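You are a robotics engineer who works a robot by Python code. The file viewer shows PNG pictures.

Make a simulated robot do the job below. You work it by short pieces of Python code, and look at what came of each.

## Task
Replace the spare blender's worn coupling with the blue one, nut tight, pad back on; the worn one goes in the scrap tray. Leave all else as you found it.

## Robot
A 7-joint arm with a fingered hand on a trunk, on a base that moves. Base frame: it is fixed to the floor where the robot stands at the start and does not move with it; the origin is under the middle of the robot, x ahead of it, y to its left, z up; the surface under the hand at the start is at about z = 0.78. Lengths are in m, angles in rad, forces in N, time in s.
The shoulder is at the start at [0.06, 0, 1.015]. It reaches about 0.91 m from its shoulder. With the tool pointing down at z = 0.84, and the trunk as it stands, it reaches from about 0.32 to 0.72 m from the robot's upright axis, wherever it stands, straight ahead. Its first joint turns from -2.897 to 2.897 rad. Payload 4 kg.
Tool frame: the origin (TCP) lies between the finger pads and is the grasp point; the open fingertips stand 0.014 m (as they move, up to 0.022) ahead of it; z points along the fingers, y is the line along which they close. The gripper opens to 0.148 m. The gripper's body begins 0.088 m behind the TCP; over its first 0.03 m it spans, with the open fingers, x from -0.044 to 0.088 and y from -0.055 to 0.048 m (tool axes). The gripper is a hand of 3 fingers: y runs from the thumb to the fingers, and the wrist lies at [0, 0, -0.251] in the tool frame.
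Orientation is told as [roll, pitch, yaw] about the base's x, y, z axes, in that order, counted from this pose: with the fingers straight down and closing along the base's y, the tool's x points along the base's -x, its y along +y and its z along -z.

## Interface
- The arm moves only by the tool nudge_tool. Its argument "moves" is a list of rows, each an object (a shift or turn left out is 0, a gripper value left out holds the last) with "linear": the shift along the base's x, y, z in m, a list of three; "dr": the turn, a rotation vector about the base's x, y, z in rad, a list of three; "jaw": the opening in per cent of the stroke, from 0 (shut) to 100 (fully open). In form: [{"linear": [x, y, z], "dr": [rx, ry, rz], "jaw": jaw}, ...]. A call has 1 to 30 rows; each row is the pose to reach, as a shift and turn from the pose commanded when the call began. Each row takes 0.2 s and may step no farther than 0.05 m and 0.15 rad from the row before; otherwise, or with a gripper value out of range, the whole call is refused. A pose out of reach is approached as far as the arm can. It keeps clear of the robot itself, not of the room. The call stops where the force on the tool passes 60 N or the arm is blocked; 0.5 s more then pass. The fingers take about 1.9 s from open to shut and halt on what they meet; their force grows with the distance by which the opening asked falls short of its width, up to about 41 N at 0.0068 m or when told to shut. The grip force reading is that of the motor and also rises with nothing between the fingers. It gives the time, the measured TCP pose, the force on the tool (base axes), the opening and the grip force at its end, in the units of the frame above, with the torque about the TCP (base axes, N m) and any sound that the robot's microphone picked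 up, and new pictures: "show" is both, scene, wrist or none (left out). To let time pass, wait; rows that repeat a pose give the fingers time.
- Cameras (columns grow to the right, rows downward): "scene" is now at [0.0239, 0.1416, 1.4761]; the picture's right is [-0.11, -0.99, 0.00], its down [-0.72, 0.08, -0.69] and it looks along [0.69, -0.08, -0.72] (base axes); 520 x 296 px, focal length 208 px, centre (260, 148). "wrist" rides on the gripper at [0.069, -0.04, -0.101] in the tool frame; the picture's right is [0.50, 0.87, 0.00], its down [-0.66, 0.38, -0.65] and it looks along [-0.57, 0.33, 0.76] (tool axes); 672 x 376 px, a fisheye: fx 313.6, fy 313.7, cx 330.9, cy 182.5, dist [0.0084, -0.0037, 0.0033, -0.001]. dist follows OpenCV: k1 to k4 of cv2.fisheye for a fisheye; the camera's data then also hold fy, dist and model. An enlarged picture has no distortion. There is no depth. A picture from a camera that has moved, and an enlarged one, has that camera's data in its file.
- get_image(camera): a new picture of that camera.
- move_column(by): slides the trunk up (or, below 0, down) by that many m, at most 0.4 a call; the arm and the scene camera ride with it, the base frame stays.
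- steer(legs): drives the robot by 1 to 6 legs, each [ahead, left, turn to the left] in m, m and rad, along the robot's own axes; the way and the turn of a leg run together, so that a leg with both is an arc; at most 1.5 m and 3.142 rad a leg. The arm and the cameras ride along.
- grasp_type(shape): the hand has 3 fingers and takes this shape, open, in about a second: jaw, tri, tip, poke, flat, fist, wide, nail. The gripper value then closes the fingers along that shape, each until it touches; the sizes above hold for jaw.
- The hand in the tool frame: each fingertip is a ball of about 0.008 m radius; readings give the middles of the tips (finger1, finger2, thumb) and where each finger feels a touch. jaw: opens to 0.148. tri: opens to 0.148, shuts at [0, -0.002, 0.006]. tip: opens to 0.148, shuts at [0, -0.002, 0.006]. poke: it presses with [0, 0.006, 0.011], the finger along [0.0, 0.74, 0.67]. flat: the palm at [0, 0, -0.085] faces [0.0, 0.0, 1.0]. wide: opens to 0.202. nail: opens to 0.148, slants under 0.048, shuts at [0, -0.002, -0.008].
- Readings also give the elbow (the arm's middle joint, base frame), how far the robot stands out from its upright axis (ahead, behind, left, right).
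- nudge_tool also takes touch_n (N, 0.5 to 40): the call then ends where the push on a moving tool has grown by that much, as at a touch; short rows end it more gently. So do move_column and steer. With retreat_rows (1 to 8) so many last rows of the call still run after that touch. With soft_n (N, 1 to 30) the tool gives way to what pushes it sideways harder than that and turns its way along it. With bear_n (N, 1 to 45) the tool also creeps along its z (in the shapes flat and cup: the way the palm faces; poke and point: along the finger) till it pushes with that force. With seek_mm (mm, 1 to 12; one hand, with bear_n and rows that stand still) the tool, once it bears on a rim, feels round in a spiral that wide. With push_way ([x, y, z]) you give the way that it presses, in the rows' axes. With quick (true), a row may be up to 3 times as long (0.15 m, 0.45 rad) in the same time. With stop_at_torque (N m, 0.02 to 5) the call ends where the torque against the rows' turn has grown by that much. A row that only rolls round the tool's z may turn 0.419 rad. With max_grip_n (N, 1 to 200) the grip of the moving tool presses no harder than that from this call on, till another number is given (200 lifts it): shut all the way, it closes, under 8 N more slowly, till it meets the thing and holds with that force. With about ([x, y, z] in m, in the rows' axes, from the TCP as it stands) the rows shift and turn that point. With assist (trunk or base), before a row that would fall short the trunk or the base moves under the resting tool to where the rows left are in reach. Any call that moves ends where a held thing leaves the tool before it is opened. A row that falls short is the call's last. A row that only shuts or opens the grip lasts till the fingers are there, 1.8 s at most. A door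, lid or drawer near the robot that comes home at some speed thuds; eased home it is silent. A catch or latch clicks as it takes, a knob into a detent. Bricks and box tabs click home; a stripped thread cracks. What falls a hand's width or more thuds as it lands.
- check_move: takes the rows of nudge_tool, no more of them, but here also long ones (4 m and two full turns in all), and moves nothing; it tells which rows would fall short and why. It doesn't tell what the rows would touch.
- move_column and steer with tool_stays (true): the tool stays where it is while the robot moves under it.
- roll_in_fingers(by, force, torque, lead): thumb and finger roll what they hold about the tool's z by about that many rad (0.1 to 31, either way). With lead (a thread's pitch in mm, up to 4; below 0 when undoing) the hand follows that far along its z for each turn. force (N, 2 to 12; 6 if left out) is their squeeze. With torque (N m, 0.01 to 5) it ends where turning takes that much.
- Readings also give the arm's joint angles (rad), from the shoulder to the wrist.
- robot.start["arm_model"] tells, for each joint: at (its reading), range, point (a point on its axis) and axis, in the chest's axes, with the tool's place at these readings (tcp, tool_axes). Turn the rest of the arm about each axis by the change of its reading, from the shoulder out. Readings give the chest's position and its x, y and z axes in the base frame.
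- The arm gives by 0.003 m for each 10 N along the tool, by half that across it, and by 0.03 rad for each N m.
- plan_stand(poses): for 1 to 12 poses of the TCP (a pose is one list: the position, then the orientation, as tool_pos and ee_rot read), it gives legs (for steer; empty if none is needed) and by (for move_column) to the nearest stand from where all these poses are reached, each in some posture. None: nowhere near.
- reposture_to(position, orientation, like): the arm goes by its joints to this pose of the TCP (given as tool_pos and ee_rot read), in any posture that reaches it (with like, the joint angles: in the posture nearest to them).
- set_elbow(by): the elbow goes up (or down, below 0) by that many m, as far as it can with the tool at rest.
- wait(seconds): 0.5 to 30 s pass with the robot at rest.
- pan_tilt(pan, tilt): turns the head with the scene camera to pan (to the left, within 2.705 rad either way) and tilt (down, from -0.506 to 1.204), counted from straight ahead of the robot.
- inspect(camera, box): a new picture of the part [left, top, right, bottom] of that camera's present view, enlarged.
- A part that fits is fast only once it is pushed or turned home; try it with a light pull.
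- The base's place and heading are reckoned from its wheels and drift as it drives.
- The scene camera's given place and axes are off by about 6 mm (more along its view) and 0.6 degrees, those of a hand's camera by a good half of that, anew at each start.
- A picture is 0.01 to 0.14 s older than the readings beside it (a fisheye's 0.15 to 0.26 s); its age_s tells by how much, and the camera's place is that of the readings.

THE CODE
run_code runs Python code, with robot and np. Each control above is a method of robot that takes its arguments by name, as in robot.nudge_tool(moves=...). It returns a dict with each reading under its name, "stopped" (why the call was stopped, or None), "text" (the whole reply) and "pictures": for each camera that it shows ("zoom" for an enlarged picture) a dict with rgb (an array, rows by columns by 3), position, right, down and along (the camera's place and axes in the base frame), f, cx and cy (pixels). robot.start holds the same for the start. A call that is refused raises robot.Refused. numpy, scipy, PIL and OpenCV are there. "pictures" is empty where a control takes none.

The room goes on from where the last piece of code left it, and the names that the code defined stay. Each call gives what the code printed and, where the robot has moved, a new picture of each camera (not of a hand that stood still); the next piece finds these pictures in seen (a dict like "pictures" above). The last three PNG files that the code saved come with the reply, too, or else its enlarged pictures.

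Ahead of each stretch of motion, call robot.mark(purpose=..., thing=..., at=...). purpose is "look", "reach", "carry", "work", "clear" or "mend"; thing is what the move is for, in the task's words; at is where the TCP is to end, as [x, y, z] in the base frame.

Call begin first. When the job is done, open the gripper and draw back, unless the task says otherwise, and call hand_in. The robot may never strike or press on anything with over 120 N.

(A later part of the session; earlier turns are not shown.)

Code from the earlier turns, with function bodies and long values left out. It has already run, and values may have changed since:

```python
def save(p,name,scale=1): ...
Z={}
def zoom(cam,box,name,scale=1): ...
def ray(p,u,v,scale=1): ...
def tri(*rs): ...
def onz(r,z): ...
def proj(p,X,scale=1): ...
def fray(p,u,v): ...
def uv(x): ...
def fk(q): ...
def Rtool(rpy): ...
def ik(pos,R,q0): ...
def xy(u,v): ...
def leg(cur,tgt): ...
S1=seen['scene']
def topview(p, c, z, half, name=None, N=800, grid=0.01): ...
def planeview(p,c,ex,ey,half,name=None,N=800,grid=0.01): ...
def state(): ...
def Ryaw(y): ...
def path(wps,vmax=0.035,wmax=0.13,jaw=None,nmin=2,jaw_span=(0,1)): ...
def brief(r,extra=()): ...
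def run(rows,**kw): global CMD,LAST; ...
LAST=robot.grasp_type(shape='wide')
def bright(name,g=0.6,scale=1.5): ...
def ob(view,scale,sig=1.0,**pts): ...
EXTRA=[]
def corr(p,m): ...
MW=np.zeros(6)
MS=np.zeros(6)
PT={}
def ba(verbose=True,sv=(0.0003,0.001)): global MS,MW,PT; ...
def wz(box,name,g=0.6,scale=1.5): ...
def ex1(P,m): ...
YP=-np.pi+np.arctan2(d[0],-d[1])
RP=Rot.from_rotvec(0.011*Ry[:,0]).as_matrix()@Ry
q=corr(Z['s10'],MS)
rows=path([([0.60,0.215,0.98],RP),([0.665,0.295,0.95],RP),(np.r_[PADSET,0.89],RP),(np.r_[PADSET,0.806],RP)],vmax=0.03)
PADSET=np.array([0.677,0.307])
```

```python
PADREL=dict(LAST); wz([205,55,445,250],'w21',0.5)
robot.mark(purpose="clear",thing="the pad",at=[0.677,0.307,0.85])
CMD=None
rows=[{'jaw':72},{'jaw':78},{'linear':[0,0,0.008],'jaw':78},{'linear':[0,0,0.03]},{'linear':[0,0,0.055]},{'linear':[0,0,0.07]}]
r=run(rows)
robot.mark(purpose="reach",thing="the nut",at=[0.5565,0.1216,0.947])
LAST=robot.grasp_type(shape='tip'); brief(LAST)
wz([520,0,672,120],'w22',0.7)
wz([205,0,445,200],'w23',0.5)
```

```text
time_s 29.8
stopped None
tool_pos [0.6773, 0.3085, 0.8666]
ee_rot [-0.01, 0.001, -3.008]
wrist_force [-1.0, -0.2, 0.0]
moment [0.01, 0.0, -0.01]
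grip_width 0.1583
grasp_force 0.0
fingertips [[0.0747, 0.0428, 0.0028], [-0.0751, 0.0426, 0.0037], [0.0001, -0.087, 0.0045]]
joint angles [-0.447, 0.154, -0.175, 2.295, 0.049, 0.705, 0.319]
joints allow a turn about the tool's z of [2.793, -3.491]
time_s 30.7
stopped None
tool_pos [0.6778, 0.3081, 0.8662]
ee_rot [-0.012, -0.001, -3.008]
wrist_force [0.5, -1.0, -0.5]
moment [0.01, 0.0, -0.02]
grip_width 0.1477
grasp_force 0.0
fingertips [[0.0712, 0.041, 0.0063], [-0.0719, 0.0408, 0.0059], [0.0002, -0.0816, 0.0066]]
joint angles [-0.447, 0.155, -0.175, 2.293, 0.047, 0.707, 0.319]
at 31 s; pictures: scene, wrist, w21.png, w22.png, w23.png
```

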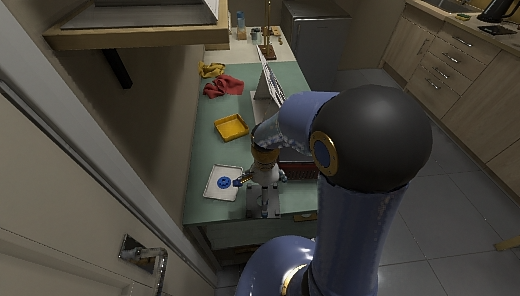

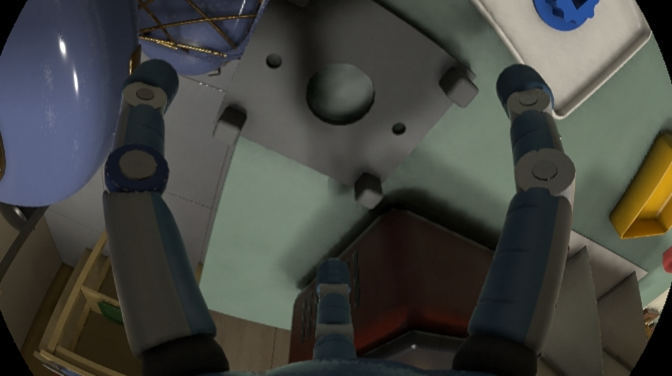

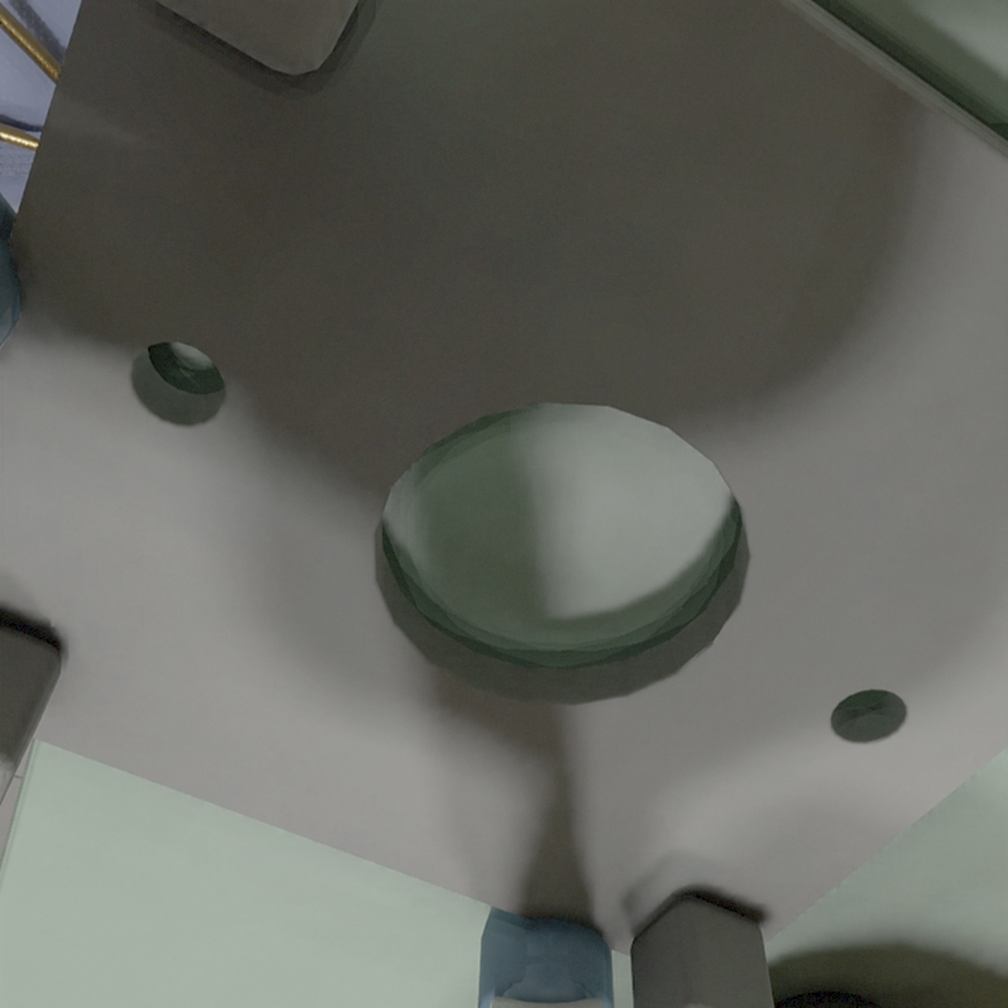

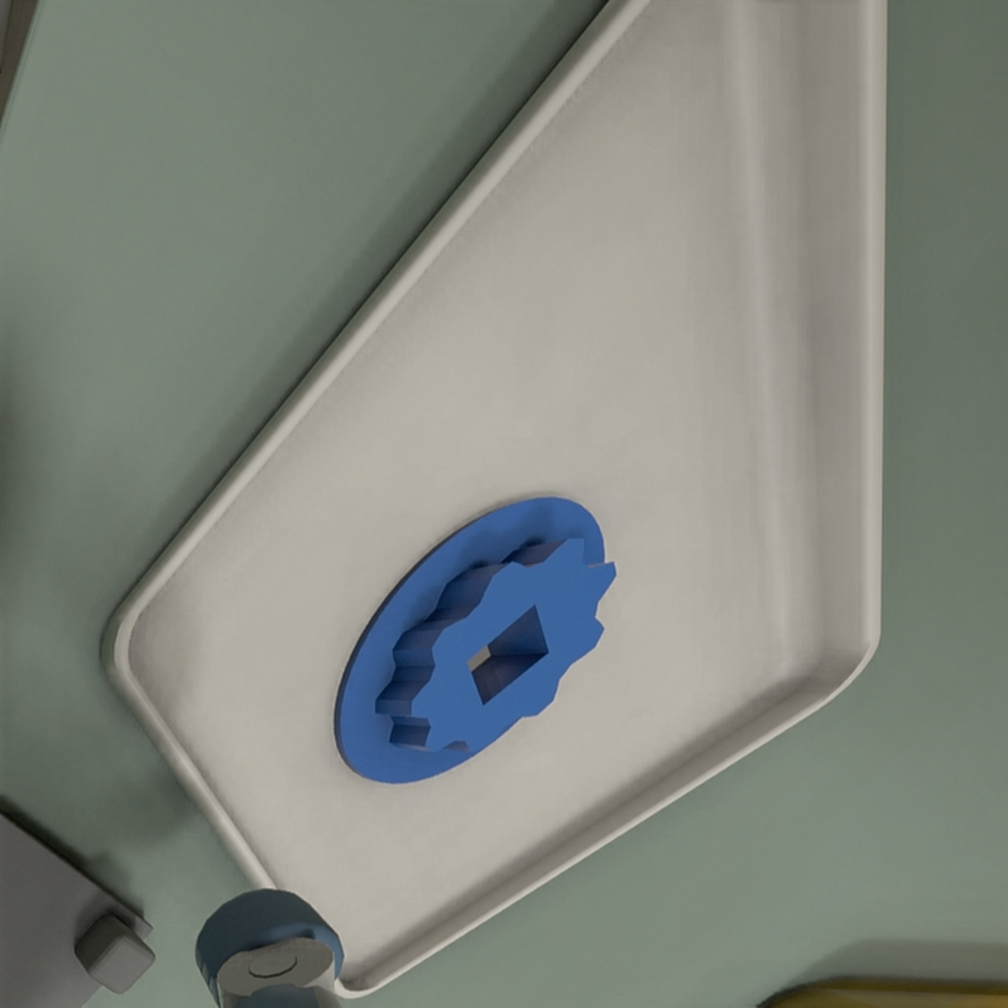

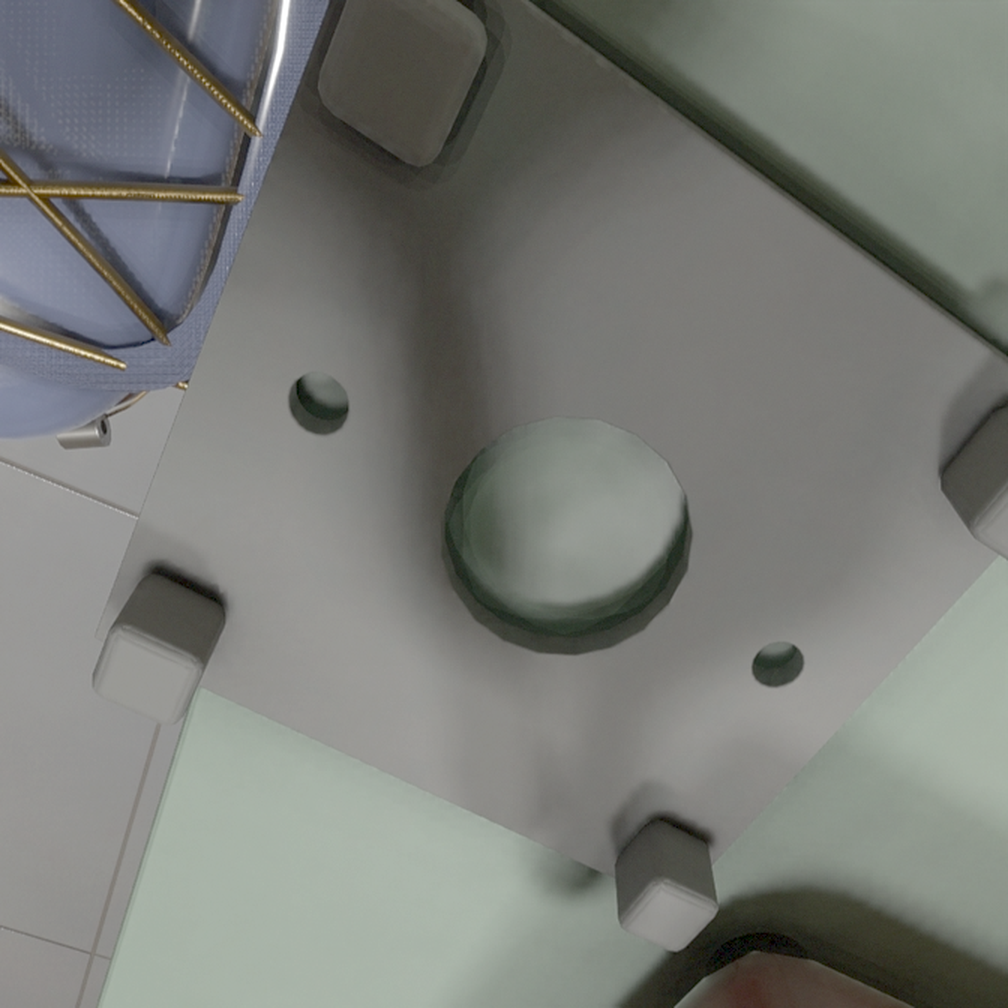

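```python
q=corr(Z['w22'],MW)
for n in ('b1','b2','b3','b4'): print(n,proj(q,PT[n],1.5))
N=PT['nut'].copy(); RN=Ryaw(YP); CMD=None
r=run(path([([0.668,0.295,0.94],RN),([0.61,0.20,0.985],RN),(np.r_[N[:2],0.975],RN)],vmax=0.03,jaw=(100,30)))
wz([225,40,445,230],'w24',0.55)
```

```text
b1 [492.3396 703.3046]
b2 [560.4961 649.176 ]
b3 [545.7225 603.7315]
b4 [476.3655 662.4058]
time_s 33.4
stopped None
tool_pos [0.5571, 0.1199, 0.9738]
ee_rot [-0.003, 0.003, -3.014]
wrist_force [0.2, 0.2, 0.6]
moment [-0.01, 0.02, 0.04]
grip_width 0.0437
grasp_force 0.0
fingertips [[0.0224, 0.0135, 0.0058], [-0.0243, 0.014, 0.0048], [0.0006, -0.0276, 0.0049]]
joint angles [-0.106, 0.391, -0.332, 1.587, 0.134, 1.189, -0.162]
joints allow a turn about the tool's z of [3.84, -2.967]
at 33 s; pictures: scene, wrist, w24.png
```

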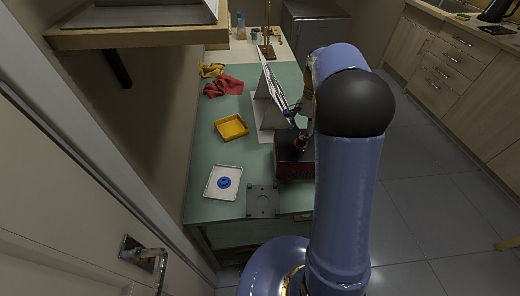

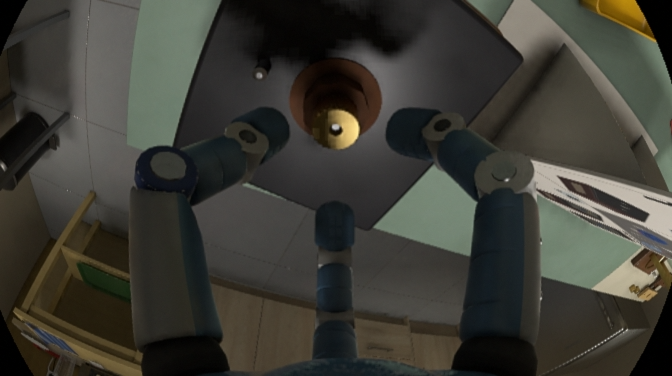

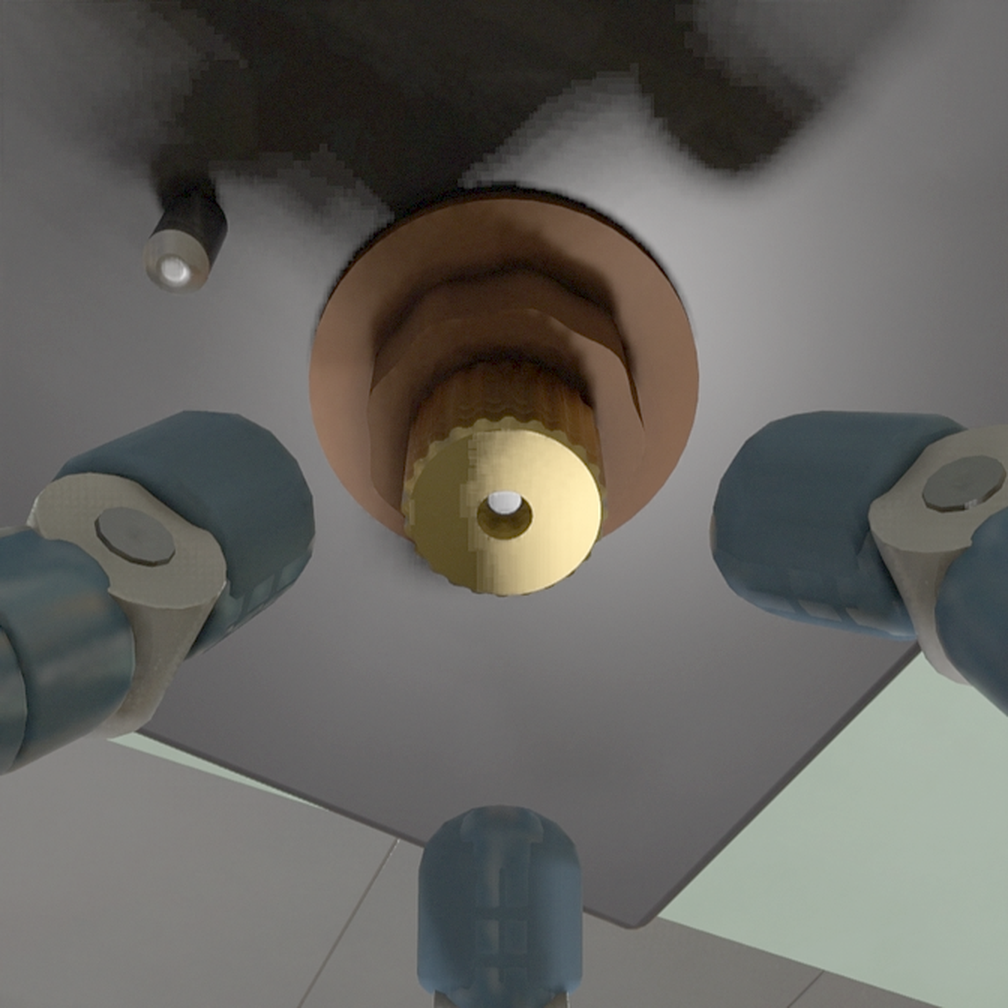

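```python
ob('w24',1.5,nut=(504,517),pinN=(174,268))
ob('w22',1.5,b1=(484,704),b2=(549,651),b3=(537,604),b4=(469,663),sig=2)
ba()
def circ_z(view,u,v,c,rad,sc=1.5,zr=(0.90,0.95)):
    q=corr(Z[view],MW); zs=np.arange(zr[0],zr[1],0.0001); P=np.array([onz(ray(q,u,v,sc),z) for z in zs]); e=np.linalg.norm(P[:,:2]-c[:2],axis=1)-rad
    return zs[np.where(np.diff(np.sign(e))!=0)[0]]
N=PT['nut']; q=corr(Z['w24'],MW)
for a in [(411,510),(602,512),(504,596),(504,429)]: print('nut r',np.linalg.norm(onz(ray(q,*a,1.5),N[2])[:2]-N[:2]))
print('nut bottom',circ_z('w24',500,362,N,0.0125))
for a in [(309,375),(699,375),(503,196)]: print('flange r',[np.linalg.norm(onz(ray(q,*a,1.5),z)[:2]-N[:2]) for z in (0.912,0.914)])
for a in [(368,410),(644,440),(520,309)]: print('hub r',[np.linalg.norm(onz(ray(q,*a,1.5),z)[:2]-N[:2]) for z in (0.923,0.925,0.927)])
```

```text
res w14 pinF [ 1.7478 -0.605 ]
  res w5 cNRb [-1.5227  1.4976]
  res w24 nut [ 0.1833 -1.7395]
  res w22 b2 [ 1.5467 -0.1421]
cost 45.48192168634121 MW [-0.0034 -0.0019 -0.0041  0.0005  0.0035 -0.0071] sd [0.0005 0.0006 0.0007 0.0016 0.0023 0.0022] 
MS [ 0.0017 -0.0022 -0.0081 -0.0013  0.0048 -0.004 ] drift [-0.0055 -0.0053 -0.0139]
b1 [0.828  0.2409 0.7996] [0.0008 0.0012 0.0012]
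b2 [0.8409 0.2403 0.7995] [0.0008 0.0012 0.0012]
b3 [0.8411 0.2526 0.7996] [0.0008 0.0012 0.0012]
b4 [0.8282 0.253  0.7996] [0.0008 0.0011 0.0012]
cFL [0.6238 0.0659 0.9199] [0.0006 0.0006 0.0006]
cFR [0.5062 0.0501 0.92  ] [0.0005 0.0005 0.0006]
cNL [0.6071 0.1943 0.9198] [0.0005 0.0005 0.0006]
cNLb [0.6071 0.1943 0.911 ] [0.0005 0.0006 0.0005]
cNR [0.4885 0.1784 0.9199] [0.0003 0.0004 0.0005]
cNRb [0.4882 0.1784 0.91  ] [0.0003 0.0004 0.0005]
nut [0.5564 0.122  0.9432] [0.0004 0.0004 0.0005]
pinF [0.5625 0.0766 0.9249] [0.0005 0.0005 0.0005]
pinN [0.5501 0.1677 0.9247] [0.0004 0.0004 0.0005]
nut r 0.011671385263668519
nut r 0.011575554859692203
nut r 0.012570007457647005
nut r 0.010900285767373112
nut bottom [0.9287]
flange r [np.float64(0.027352832349507247), np.float64(0.02717057092773238)]
flange r [np.float64(0.027050680229724674), np.float64(0.026822982833467842)]
flange r [np.float64(0.027007181508805954), np.float64(0.027657663112788913)]
hub r [np.float64(0.01846035866626662), np.float64(0.018456372946903526), np.float64(0.01850909706489042)]
hub r [np.float64(0.01864312102332444), np.float64(0.018337825573796235), np.float64(0.01809336002968454)]
hub r [np.float64(0.016943573391064604), np.float64(0.017761795838529965), np.float64(0.018580878727542945)]
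at 33 s; pictures: none, as the robot has not moved
```

```python
CMD=None
r=run(path([(np.r_[N[:2],0.9425],RN)],vmax=0.01,jaw=(30,23)))
wz([225,70,445,250],'w25',0.55)
```

```text
time_s 34.8
stopped None
tool_pos [0.556, 0.1236, 0.9437]
ee_rot [-0.001, 0.001, -3.014]
wrist_force [0.8, 0.5, 0.2]
moment [0.0, 0.0, -0.03]
grip_width 0.0344
grasp_force 0.1
fingertips [[0.0229, 0.0128, 0.0071], [-0.0218, 0.0121, 0.0061], [0.0003, -0.0251, 0.0066]]
joint angles [-0.103, 0.41, -0.325, 1.658, 0.143, 1.098, -0.173]
joints allow a turn about the tool's z of [3.84, -3.142]
at 35 s; pictures: scene, wrist, w25.png
```

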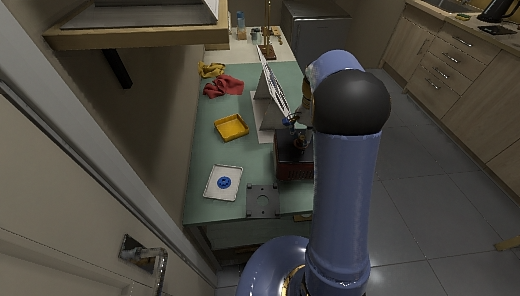

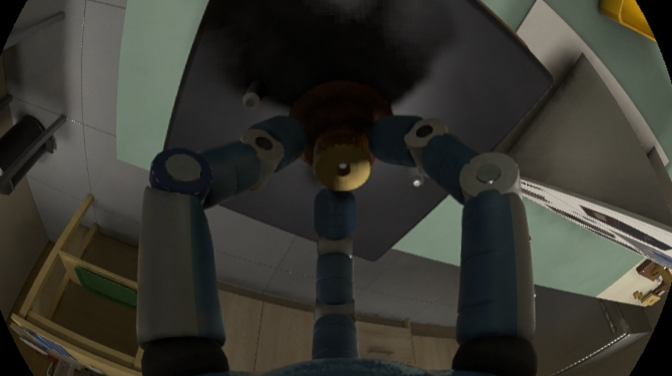

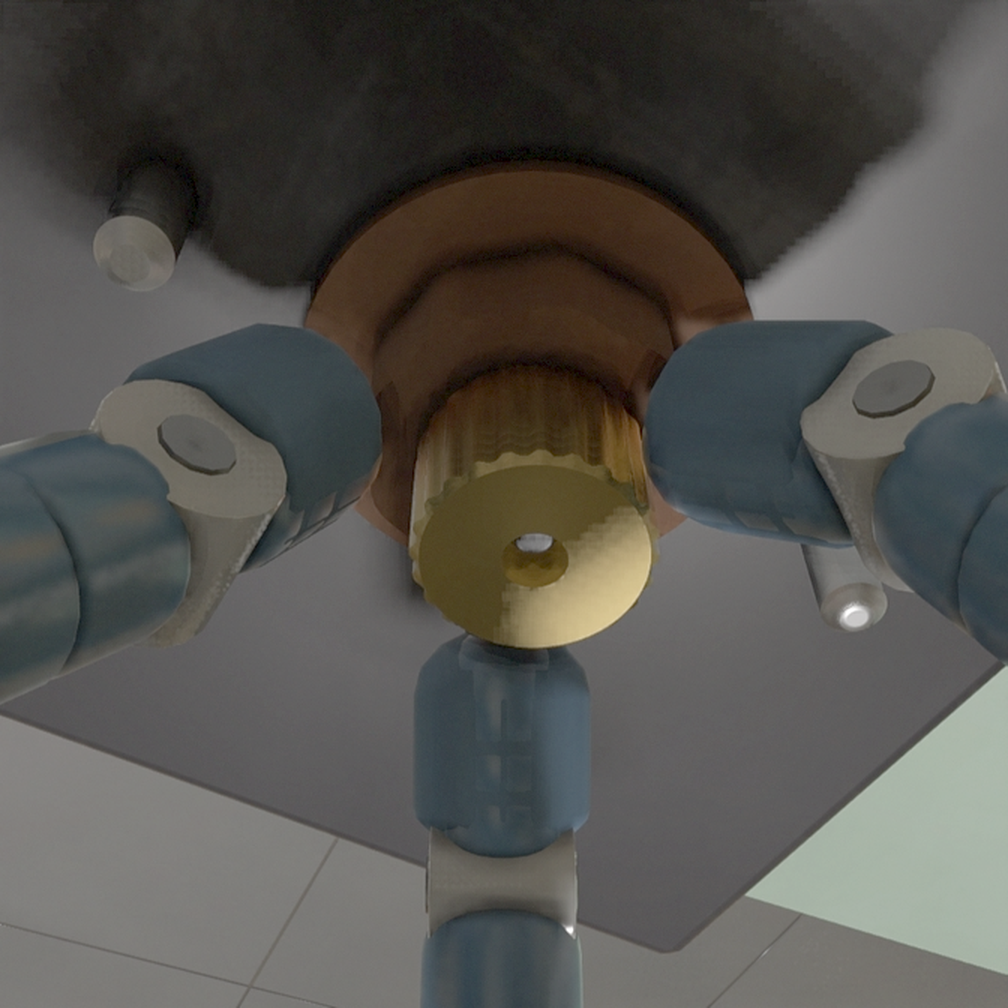

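```python
ob('w25',1.5,nut=(535,561),pinN=(128,262),pinF=(853,614)); ba(False); N=PT['nut'].copy(); print(N,MW)
CMD=None
r=run(path([(np.r_[N[:2],0.943],RN)],jaw=(23,19)))
robot.mark(purpose="work",thing="the nut",at=[float(N[0]),float(N[1]),0.955])
LAST=robot.roll_in_fingers(by=-6.28,force=8,lead=-1.5); brief(LAST); CMD=None
wz([225,70,445,250],'w26',0.55)
```

```text
[0.5565 0.1219 0.9432] [-0.0032 -0.0016 -0.0043  0.001   0.0032 -0.0061]
time_s 35.7
stopped None
tool_pos [0.5567, 0.1219, 0.9429]
ee_rot [-0.001, 0.001, -3.014]
wrist_force [0.8, -1.9, -0.6]
moment [-0.03, -0.01, 0.01]
grip_width 0.0287
grasp_force 7.2
fingertips [[0.0163, 0.0085, 0.0044], [-0.0131, 0.0071, 0.0031], [0.0, -0.0176, 0.0037]]
joint angles [-0.103, 0.417, -0.323, 1.651, 0.145, 1.098, -0.173]
touch [[0.0121, 0.0058, 0.0034], [-0.0085, 0.0039, 0.0024], [0.002, -0.0124, 0.0039]]
joints allow a turn about the tool's z of [3.84, -3.142]
time_s 71.8
stopped None
tool_pos [0.5597, 0.1223, 0.9442]
ee_rot [0.005, 0.004, -3.012]
wrist_force [0.7, -0.1, -0.1]
moment [0.0, -0.02, -0.02]
grip_width 0.0394
grasp_force 0.0
fingertips [[0.0249, 0.0134, 0.0061], [-0.0248, 0.0141, 0.0067], [-0.0003, -0.028, 0.0061]]
joint angles [-0.01, 0.398, -0.195, 1.66, 0.091, 1.087, -0.126]
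mean force [-0.16, 0.13, -0.13]
fingers rolled -6.283
strokes 4
at 72 s; pictures: scene, wrist, w26.png
```

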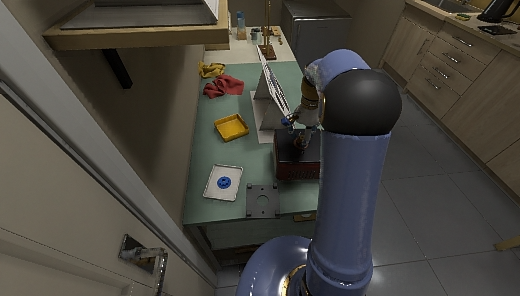

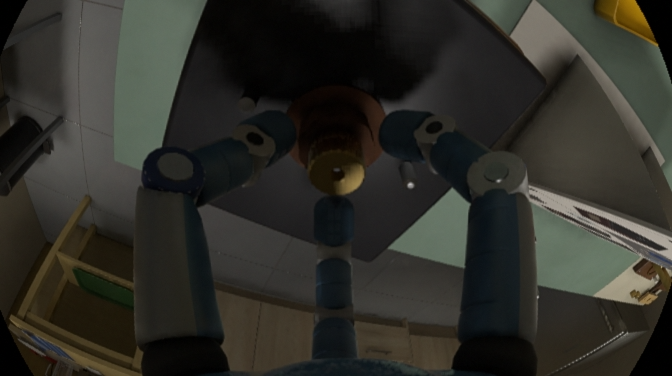

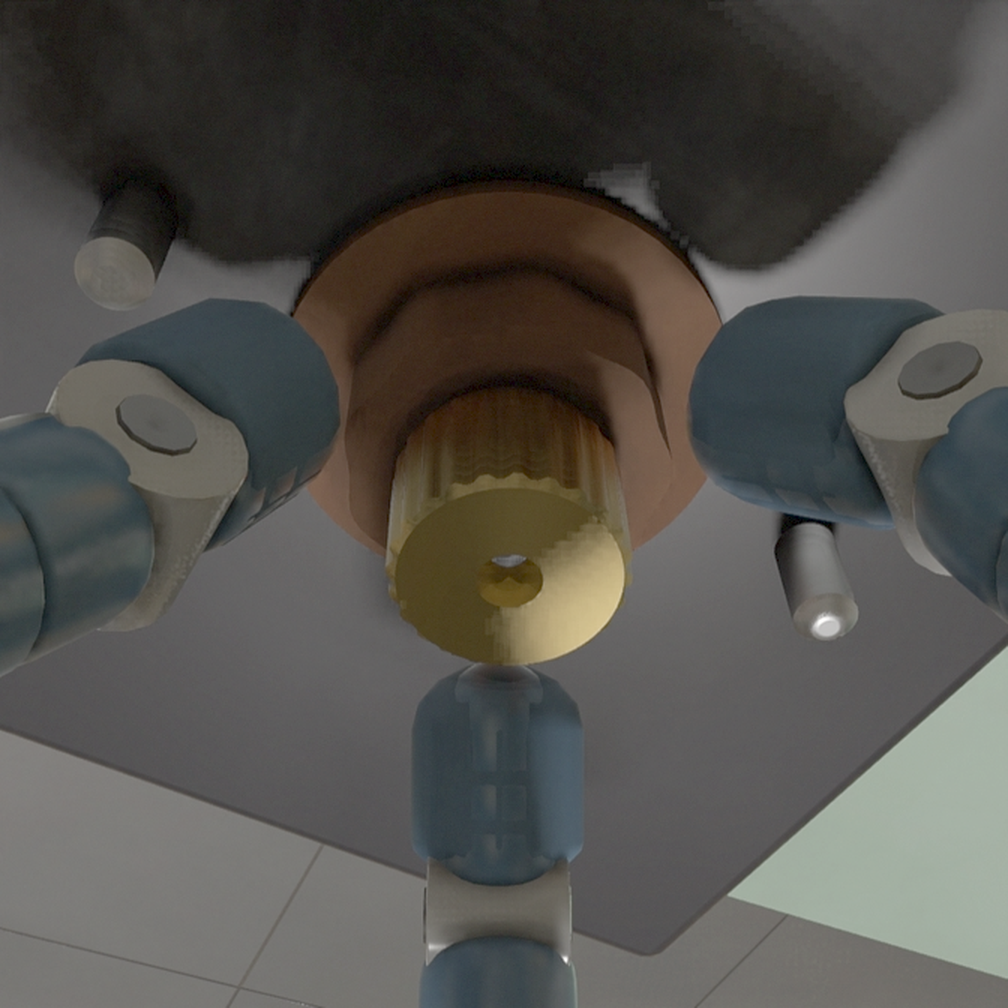

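```python
ob('w26',1.5,nut2=(510,583),pinN=(109,281),pinF=(825,626)); PT['nut2']=PT['nut']+[0,0,0.001]
def ex2(P,m):
    p,R=Z['w19']['tool']; c=R.T@((P['pinN']+P['pinF'])/2-p)
    out=list((c[:2]-[0.0018,-0.0018])/0.0003)
    out+=list((P['nut2'][:2]-P['nut'][:2])/0.00005)
    out+=list(((P['pinN']+P['pinF'])[:2]/2-P['nut'][:2])/0.0001)
    out.append((np.linalg.norm(P['pinN']-P['pinF'])-0.092)/0.0003)
    return out
EXTRA[:]=[ex1,ex2]
ba(sv=(0.0005,0.002))
p,R=state(); print(R.T@(PT['nut2']-p))
```

```text
res w5 cNRb [-1.5413  1.5202]
  res w22 b2 [ 1.5602 -0.3131]
cost 46.630021937863766 MW [-0.0036 -0.0031 -0.0054 -0.0005  0.0067 -0.0081] sd [0.0005 0.0005 0.0006 0.002  0.0022 0.0023] 
MS [ 0.0024 -0.0001 -0.0079  0.0003  0.0026 -0.005 ] drift [-0.0081 -0.0058 -0.0148]
b1 [0.8284 0.2436 0.8024] [0.001  0.0009 0.0014]
b2 [0.8413 0.2431 0.8024] [0.001  0.001  0.0014]
b3 [0.8414 0.2553 0.8024] [0.001  0.0009 0.0014]
b4 [0.8286 0.2557 0.8025] [0.001  0.0009 0.0014]
cFL [0.6257 0.0669 0.9198] [0.0004 0.0005 0.0006]
cFR [0.5078 0.0508 0.9198] [0.0004 0.0004 0.0006]
cNL [0.6084 0.1956 0.9197] [0.0004 0.0004 0.0006]
cNLb [0.6084 0.1956 0.9111] [0.0004 0.0004 0.0005]
cNR [0.4896 0.1794 0.9198] [0.0003 0.0003 0.0005]
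cNRb [0.4893 0.1794 0.9099] [0.0003 0.0003 0.0005]
nut [0.5579 0.1231 0.9431] [0.0003 0.0003 0.0005]
nut2 [0.5579 0.1231 0.9443] [0.0003 0.0003 0.0006]
pinF [0.5641 0.0775 0.9248] [0.0003 0.0003 0.0005]
pinN [0.5515 0.1688 0.9246] [0.0003 0.0003 0.0005]
[-0.0017 -0.001  -0.0001]
at 72 s; pictures: none, as the robot has not moved
```

```python
LAST=robot.roll_in_fingers(by=-31,force=7,lead=-1.15); brief(LAST); CMD=None
wz([225,70,445,250],'w27',0.55)
```

```text
time_s 131.7
stopped it has come off its thread and is still held
tool_pos [0.5589, 0.1228, 0.9507]
ee_rot [0.013, -0.001, -0.2]
wrist_force [0.4, -0.3, -0.8]
moment [0.01, -0.01, 0.03]
grip_width 0.0185
grasp_force 6.9
fingertips [[0.016, 0.0092, 0.0061], [-0.016, 0.0093, 0.0066], [0.0002, -0.0167, 0.0057]]
joint angles [0.471, 0.424, 0.435, 1.63, -0.187, 1.138, -2.719]
touch [[0.0093, 0.0073, 0.0062], [-0.0099, 0.0072, 0.0066], [-0.0007, -0.0112, 0.006]]
fingers rolled -15.359
strokes 6
at 132 s; pictures: scene, wrist, w27.png
```

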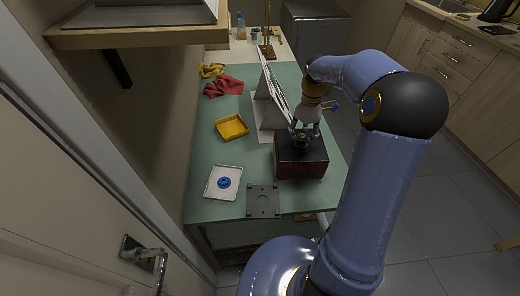

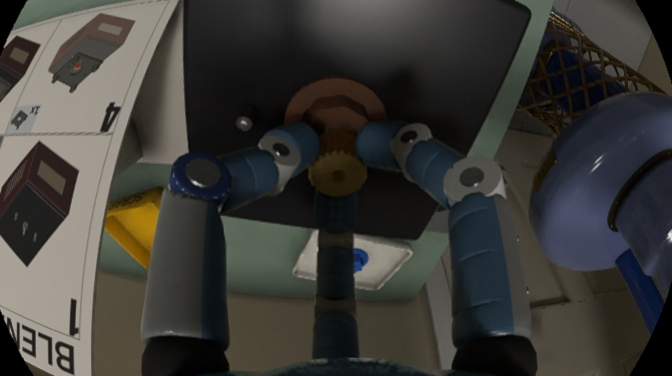

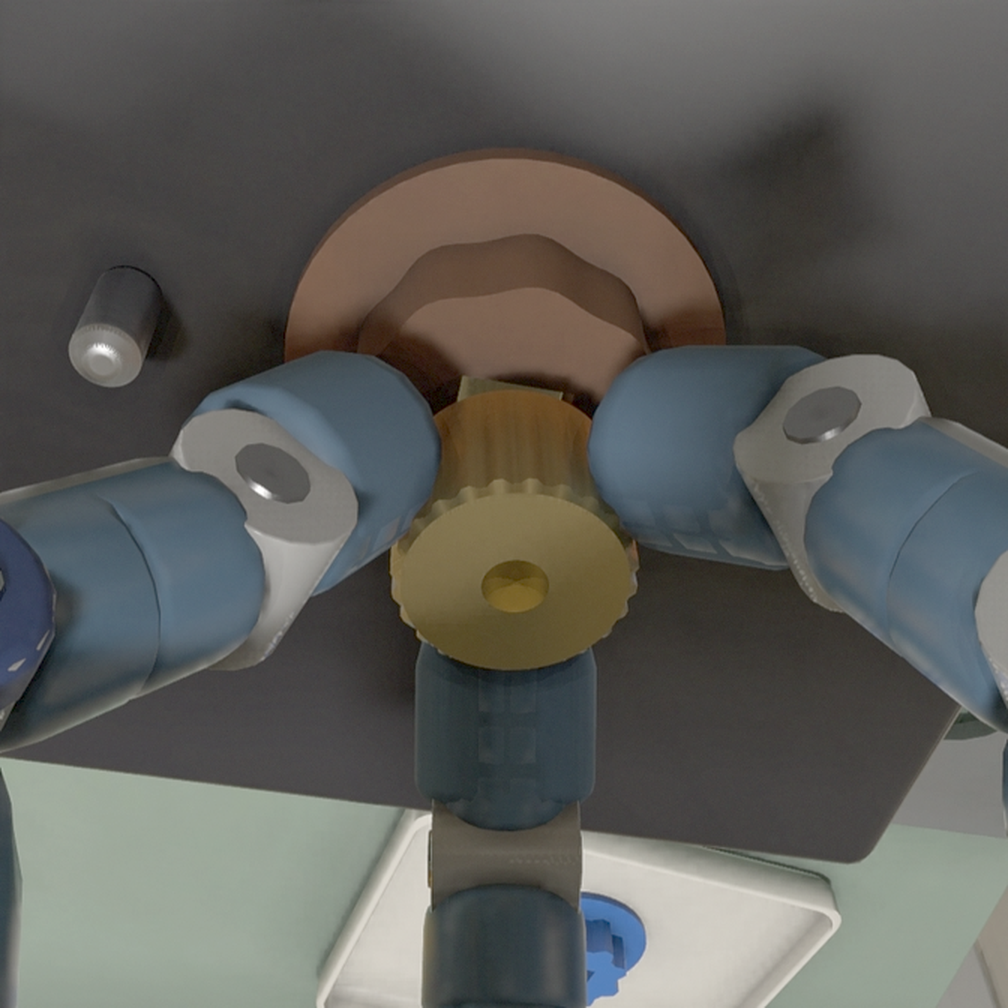

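```python
NUTOFF=dict(LAST)
ex=np.array([np.cos(0.135),np.sin(0.135)]); ey=np.array([-ex[1],ex[0]])
N=PT['nut'].copy(); NS=N[:2]-0.056*ex+0.048*ey; print(NS)
robot.mark(purpose="carry",thing="the nut",at=[float(NS[0]),float(NS[1]),0.927])
p,R=state(); CMD=None; RN2=Ryaw(-1.1)
rows=path([(p+[0,0,0.008],R),(p+[0,0,0.02],R),(np.r_[(p[:2]+NS)/2,0.974],Ryaw(-0.55)),(np.r_[NS,0.955],Ryaw(-0.95)),(np.r_[NS,0.934],RN2)],vmax=0.012)
print(len(rows))
r=run(rows)
r=run(path([(np.r_[NS,0.920],RN2)],vmax=0.003),touch_n=2.5)
```

```text
[0.4959 0.1631]
12
time_s 134.5
stopped None
tool_pos [0.496, 0.1626, 0.9349]
ee_rot [-0.004, 0.0, -1.097]
wrist_force [0.8, 0.6, -1.0]
moment [0.0, -0.04, 0.03]
grip_width 0.0193
grasp_force 24.8
fingertips [[0.0147, 0.0093, 0.0044], [-0.0148, 0.0094, 0.0049], [0.0, -0.0151, 0.0055]]
joint angles [0.494, 0.304, 0.26, 1.834, -0.094, 1.012, -2.025]
touch [[0.0103, 0.008, 0.0057], [-0.0112, 0.0074, 0.0047], [0.0002, -0.0099, 0.0053]]
joints allow a turn about the tool's z of [5.934, -1.047]
time_s 136.1
stopped stopped in row 5: the force on the tool changed by as much as was asked; the commanded pose now lies on the row's line, as far along as the tool got
tool_pos [0.4964, 0.1628, 0.9258]
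ee_rot [-0.006, -0.001, -1.102]
wrist_force [0.3, -0.4, 1.1]
moment [0.02, -0.05, -0.03]
grip_width 0.0192
grasp_force 25.0
fingertips [[0.0147, 0.0093, 0.0044], [-0.0148, 0.0094, 0.0049], [0.0, -0.0151, 0.0055]]
joint angles [0.492, 0.316, 0.258, 1.848, -0.098, 0.986, -2.021]
touch [[0.0096, 0.0073, 0.0048], [-0.011, 0.0087, 0.0052], [-0.0005, -0.0099, 0.005]]
joints allow a turn about the tool's z of [5.934, -1.047]
stopped in row 5 the force on the tool changed by as much as was asked; the commanded pose now lies on the row's line, as far along as the tool got
at 136 s; pictures: scene, wrist
```

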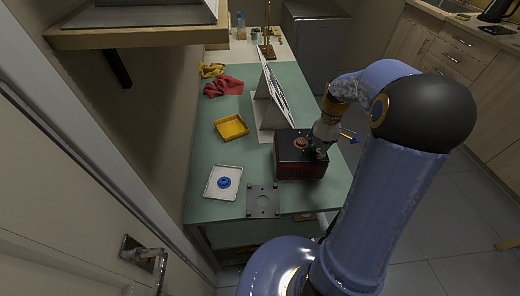

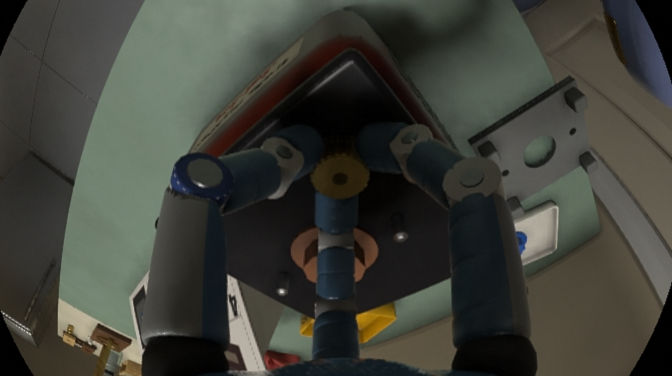

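```python
NUTREL=dict(LAST); wz([225,70,445,310],'w28',0.55)
robot.mark(purpose="clear",thing="the nut",at=[float(NS[0]),float(NS[1]),0.96])
CMD=None; p,R=state()
r=run([{'jaw':17},{'linear':[0,0,0.001],'jaw':23},{'linear':[0,0,0.008],'jaw':25},{'linear':[0,0,0.022],'jaw':26}])
robot.mark(purpose="reach",thing="the worn coupling",at=[float(N[0]),float(N[1]),0.928])
RC=Ryaw(-2.2)
r=run(path([(np.r_[NS+(N[:2]-NS)*0.15,0.968],Ryaw(-1.35)),(np.r_[N[:2],0.968],RC)],vmax=0.02,jaw=(26,37)))
wz([265,55,405,195],'w29',0.6)
wz([195,10,475,250],'w30',0.6)
```

```text
time_s 137.8
stopped None
tool_pos [0.4957, 0.1618, 0.9474]
ee_rot [-0.006, -0.001, -1.102]
wrist_force [0.8, -0.9, 0.7]
moment [0.01, -0.02, -0.01]
grip_width 0.0393
grasp_force 0.1
fingertips [[0.0233, 0.0143, 0.007], [-0.0228, 0.0127, 0.0058], [0.0004, -0.0272, 0.0044]]
joint angles [0.499, 0.288, 0.262, 1.815, -0.087, 1.047, -2.032]
joints allow a turn about the tool's z of [6.109, -1.047]
time_s 140.3
stopped None
tool_pos [0.5571, 0.123, 0.9682]
ee_rot [0.005, -0.002, -2.197]
wrist_force [-0.4, 0.0, 0.7]
moment [-0.01, -0.04, 0.01]
grip_width 0.0553
grasp_force 0.1
fingertips [[0.0312, 0.0188, 0.0059], [-0.0314, 0.0188, 0.0061], [0.0, -0.0362, 0.0061]]
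joint angles [0.241, 0.368, 0.126, 1.621, -0.047, 1.152, -0.833]
joints allow a turn about the tool's z of [4.712, -2.967]
at 140 s; pictures: scene, wrist, w28.png, w29.png, w30.png
```

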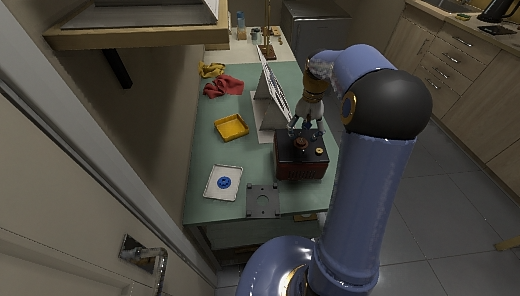

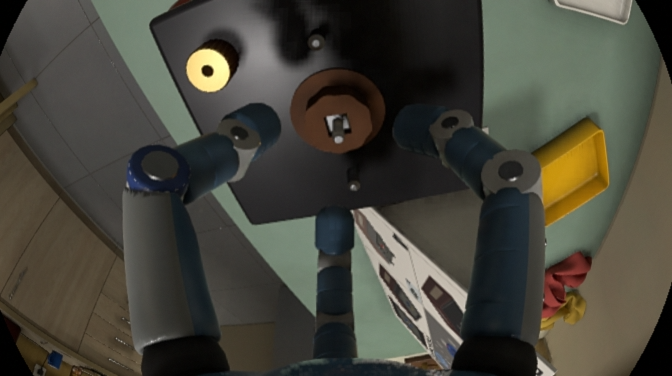

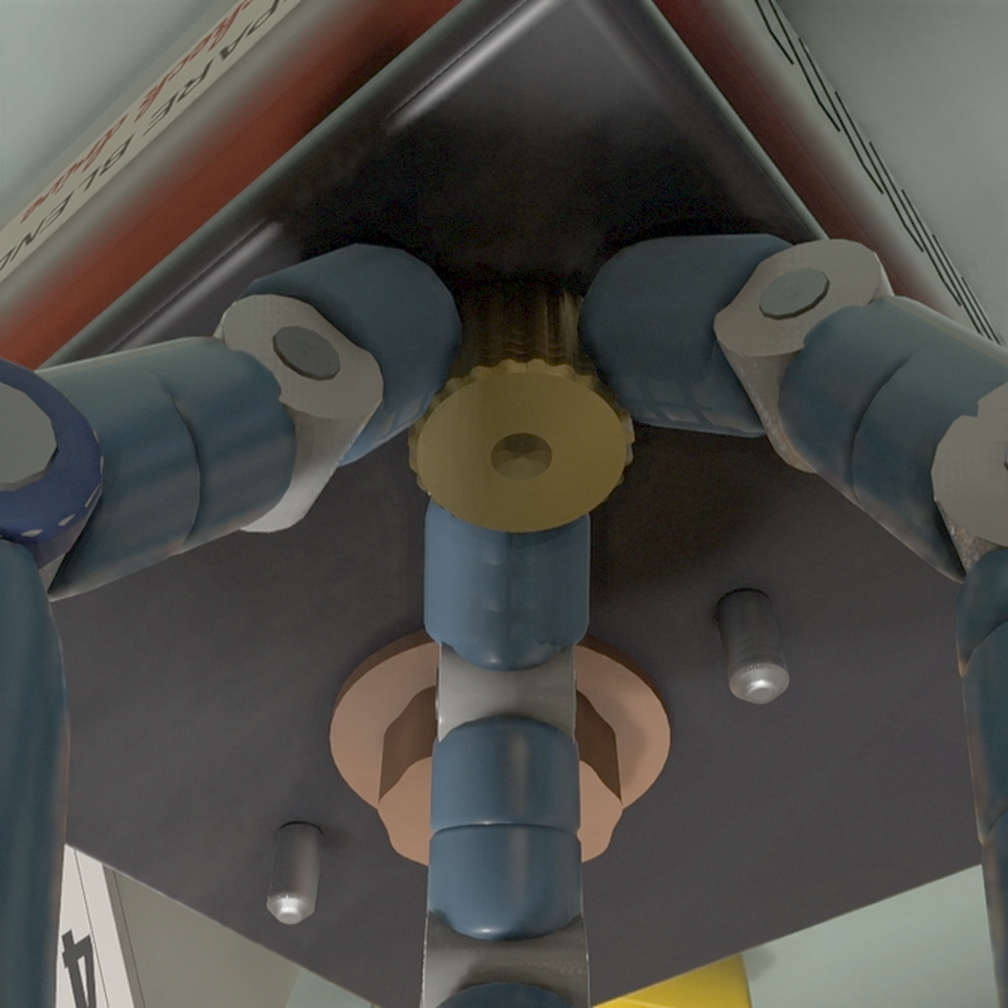

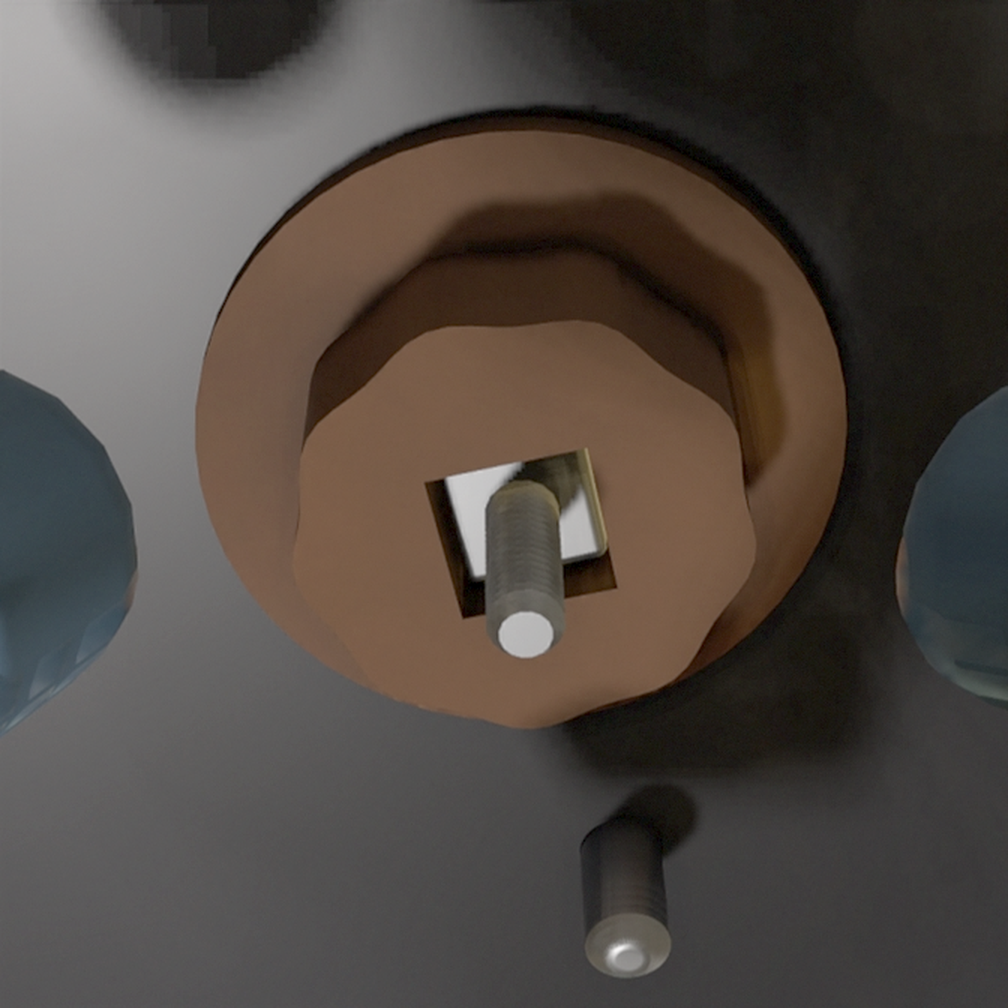

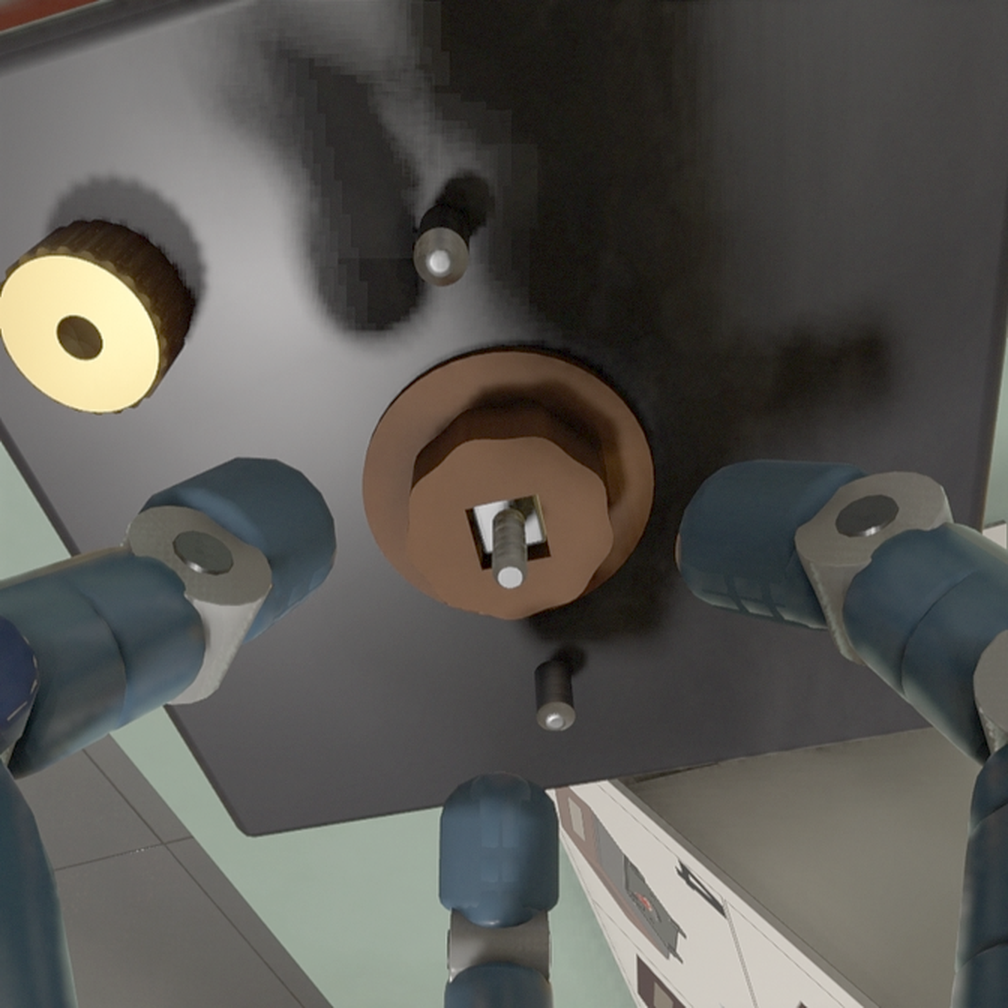

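```python
ob('w27',1.5,pinF=(100,358))
ob('w28',1.5,pinN=(760,687),pinF=(289,908),nutS=(520,456))
ob('w29',1.5,pinF=(627,958),stud=(526,635))
ob('w30',1.5,pinN=(439,261),pinF=(555,719),nutS=(80,337),stud=(510,576))
PT['stud']=np.r_[N[:2],0.939]; PT['nutS']=np.r_[NS,0.927]
def ex3(P,m): return list((P['stud'][:2]-P['nut'][:2])/0.00005)
EXTRA[:]=[ex1,ex2,ex3]
ba(sv=(0.0005,0.002))
q=corr(Z['w29'],MW)
for z in (0.925,0.927):
    S=np.array([onz(ray(q,*a,1.5),z) for a in [(425,483),(587,448),(617,588),(464,618)]]); E=np.roll(S,-1,0)-S
    print(z,S.mean(0),np.linalg.norm(E,axis=1),np.degrees(np.arctan2(E[:,1],E[:,0]))%90)
for z in (0.920,0.922,0.924):
    S=np.array([onz(ray(q,*a,1.5),z) for a in [(444,477),(470,581),(602,556),(578,452)]]); E=np.roll(S,-1,0)-S
    print('shaft',z,S.mean(0),np.linalg.norm(E,axis=1),np.degrees(np.arctan2(E[:,1],E[:,0]))%90)
B=np.array([PT[k] for k in ('b1','b2','b3','b4')]); E=np.roll(B,-1,0)-B; print('blue',B.mean(0),np.linalg.norm(E,axis=1),np.degrees(np.arctan2(E[:,1],E[:,0]))%90)
d=PT['pinN']-PT['pinF']; print(np.degrees(np.arctan2(d[1],d[0]))%90)
q=corr(Z['s10'],MS); T=np.array([onz(ray(q,*a,2),0.815) for a in [(401,96),(534,47),(601,133),(460,189)]]); print(T,T.mean(0))
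```

```text
res w5 cNRb [-1.5403  1.5064]
  res w22 b2 [ 1.5247 -0.2677]
  res w30 pinF [0.2442 1.5233]
cost 62.31009542900883 MW [-0.0031 -0.0026 -0.0049 -0.0009  0.0052 -0.0089] sd [0.0004 0.0005 0.0006 0.0019 0.0021 0.0022] 
MS [ 0.0024 -0.0008 -0.0074  0.      0.0026 -0.005 ] drift [-0.0071 -0.0048 -0.0134]
b1 [0.8284 0.2424 0.8013] [0.001  0.0008 0.0014]
b2 [0.8412 0.2419 0.8013] [0.001  0.0008 0.0014]
b3 [0.8414 0.254  0.8013] [0.001  0.0008 0.0014]
b4 [0.8285 0.2544 0.8014] [0.001  0.0008 0.0014]
cFL [0.6254 0.0663 0.9198] [0.0004 0.0004 0.0006]
cFR [0.5074 0.0503 0.9198] [0.0004 0.0003 0.0006]
cNL [0.6082 0.195  0.9197] [0.0003 0.0003 0.0006]
cNLb [0.6082 0.195  0.9111] [0.0004 0.0004 0.0005]
cNR [0.4894 0.1788 0.9199] [0.0003 0.0003 0.0005]
cNRb [0.4891 0.1788 0.91  ] [0.0003 0.0003 0.0005]
nut [0.5576 0.1225 0.9431] [0.0002 0.0002 0.0005]
nut2 [0.5576 0.1225 0.9443] [0.0002 0.0002 0.0006]
nutS [0.4966 0.1633 0.928 ] [0.0003 0.0003 0.0007]
pinF [0.5638 0.077  0.9248] [0.0002 0.0002 0.0005]
pinN [0.5513 0.1682 0.9247] [0.0002 0.0002 0.0005]
stud [0.5576 0.1225 0.9392] [0.0002 0.0002 0.0006]
0.925 [0.5582 0.1223 0.925 ] [0.0128 0.0128 0.0126 0.0127] [8.1362 7.5113 7.5447 8.2455]
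0.927 [0.5582 0.1235 0.927 ] [0.0126 0.0126 0.0125 0.0125] [8.1362 7.5113 7.5447 8.2455]
shaft 0.92 [0.5582 0.121  0.92  ] [0.0099 0.0111 0.0098 0.0109] [6.7067 6.96   8.1506 6.3352]
shaft 0.922 [0.5582 0.1222 0.922 ] [0.0098 0.011  0.0096 0.0107] [6.7067 6.96   8.1506 6.3352]
shaft 0.924 [0.5583 0.1233 0.924 ] [0.0096 0.0108 0.0095 0.0106] [6.7067 6.96   8.1506 6.3352]
blue [0.8349 0.2482 0.8013] [0.0129 0.0122 0.0129 0.0121] [87.7705 89.3707 88.3455 89.4277]
7.825514460600374
[[ 0.9548 -0.0585  0.815 ]
 [ 0.8551 -0.1361  0.815 ]
 [ 0.7797 -0.0338  0.815 ]
 [ 0.8802  0.0428  0.815 ]] [ 0.8675 -0.0464  0.815 ]
at 140 s; pictures: none, as the robot has not moved
```

```python
N=PT['stud'].copy(); CMD=None
r=run(path([(np.r_[N[:2],0.929],RC)],vmax=0.012,jaw=(37,33)))
p,R=state(); d=np.r_[N[:2],0.9288]-p; CMD=None
r=run([{'linear':[float(x) for x in d],'jaw':27},{'linear':[float(x) for x in d],'jaw':10}],max_grip_n=14)
wz([225,70,445,250],'w31',0.55)
```

```text
time_s 141.7
stopped None
tool_pos [0.5589, 0.123, 0.9288]
ee_rot [0.004, 0.001, -2.196]
wrist_force [-0.3, -0.4, -0.4]
moment [0.0, 0.01, -0.05]
grip_width 0.0492
grasp_force 0.1
fingertips [[0.0283, 0.0159, 0.0057], [-0.028, 0.017, 0.0058], [-0.0002, -0.0329, 0.006]]
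joint angles [0.237, 0.414, 0.124, 1.679, -0.054, 1.049, -0.829]
joints allow a turn about the tool's z of [4.712, -2.967]
time_s 143.0
stopped None
tool_pos [0.5577, 0.123, 0.9278]
ee_rot [0.004, 0.001, -2.196]
wrist_force [0.5, 0.4, 0.1]
moment [-0.04, -0.01, -0.02]
grip_width 0.0331
grasp_force 9.3
fingertips [[0.0207, 0.0131, 0.0055], [-0.0211, 0.0115, 0.0049], [0.001, -0.0231, 0.0051]]
joint angles [0.239, 0.414, 0.124, 1.681, -0.054, 1.047, -0.831]
touch [[0.0171, 0.0096, 0.0058], [-0.016, 0.0092, 0.0063], [0.0007, -0.0184, 0.0054]]
joints allow a turn about the tool's z of [4.712, -2.967]
at 143 s; pictures: scene, wrist, w31.png
```

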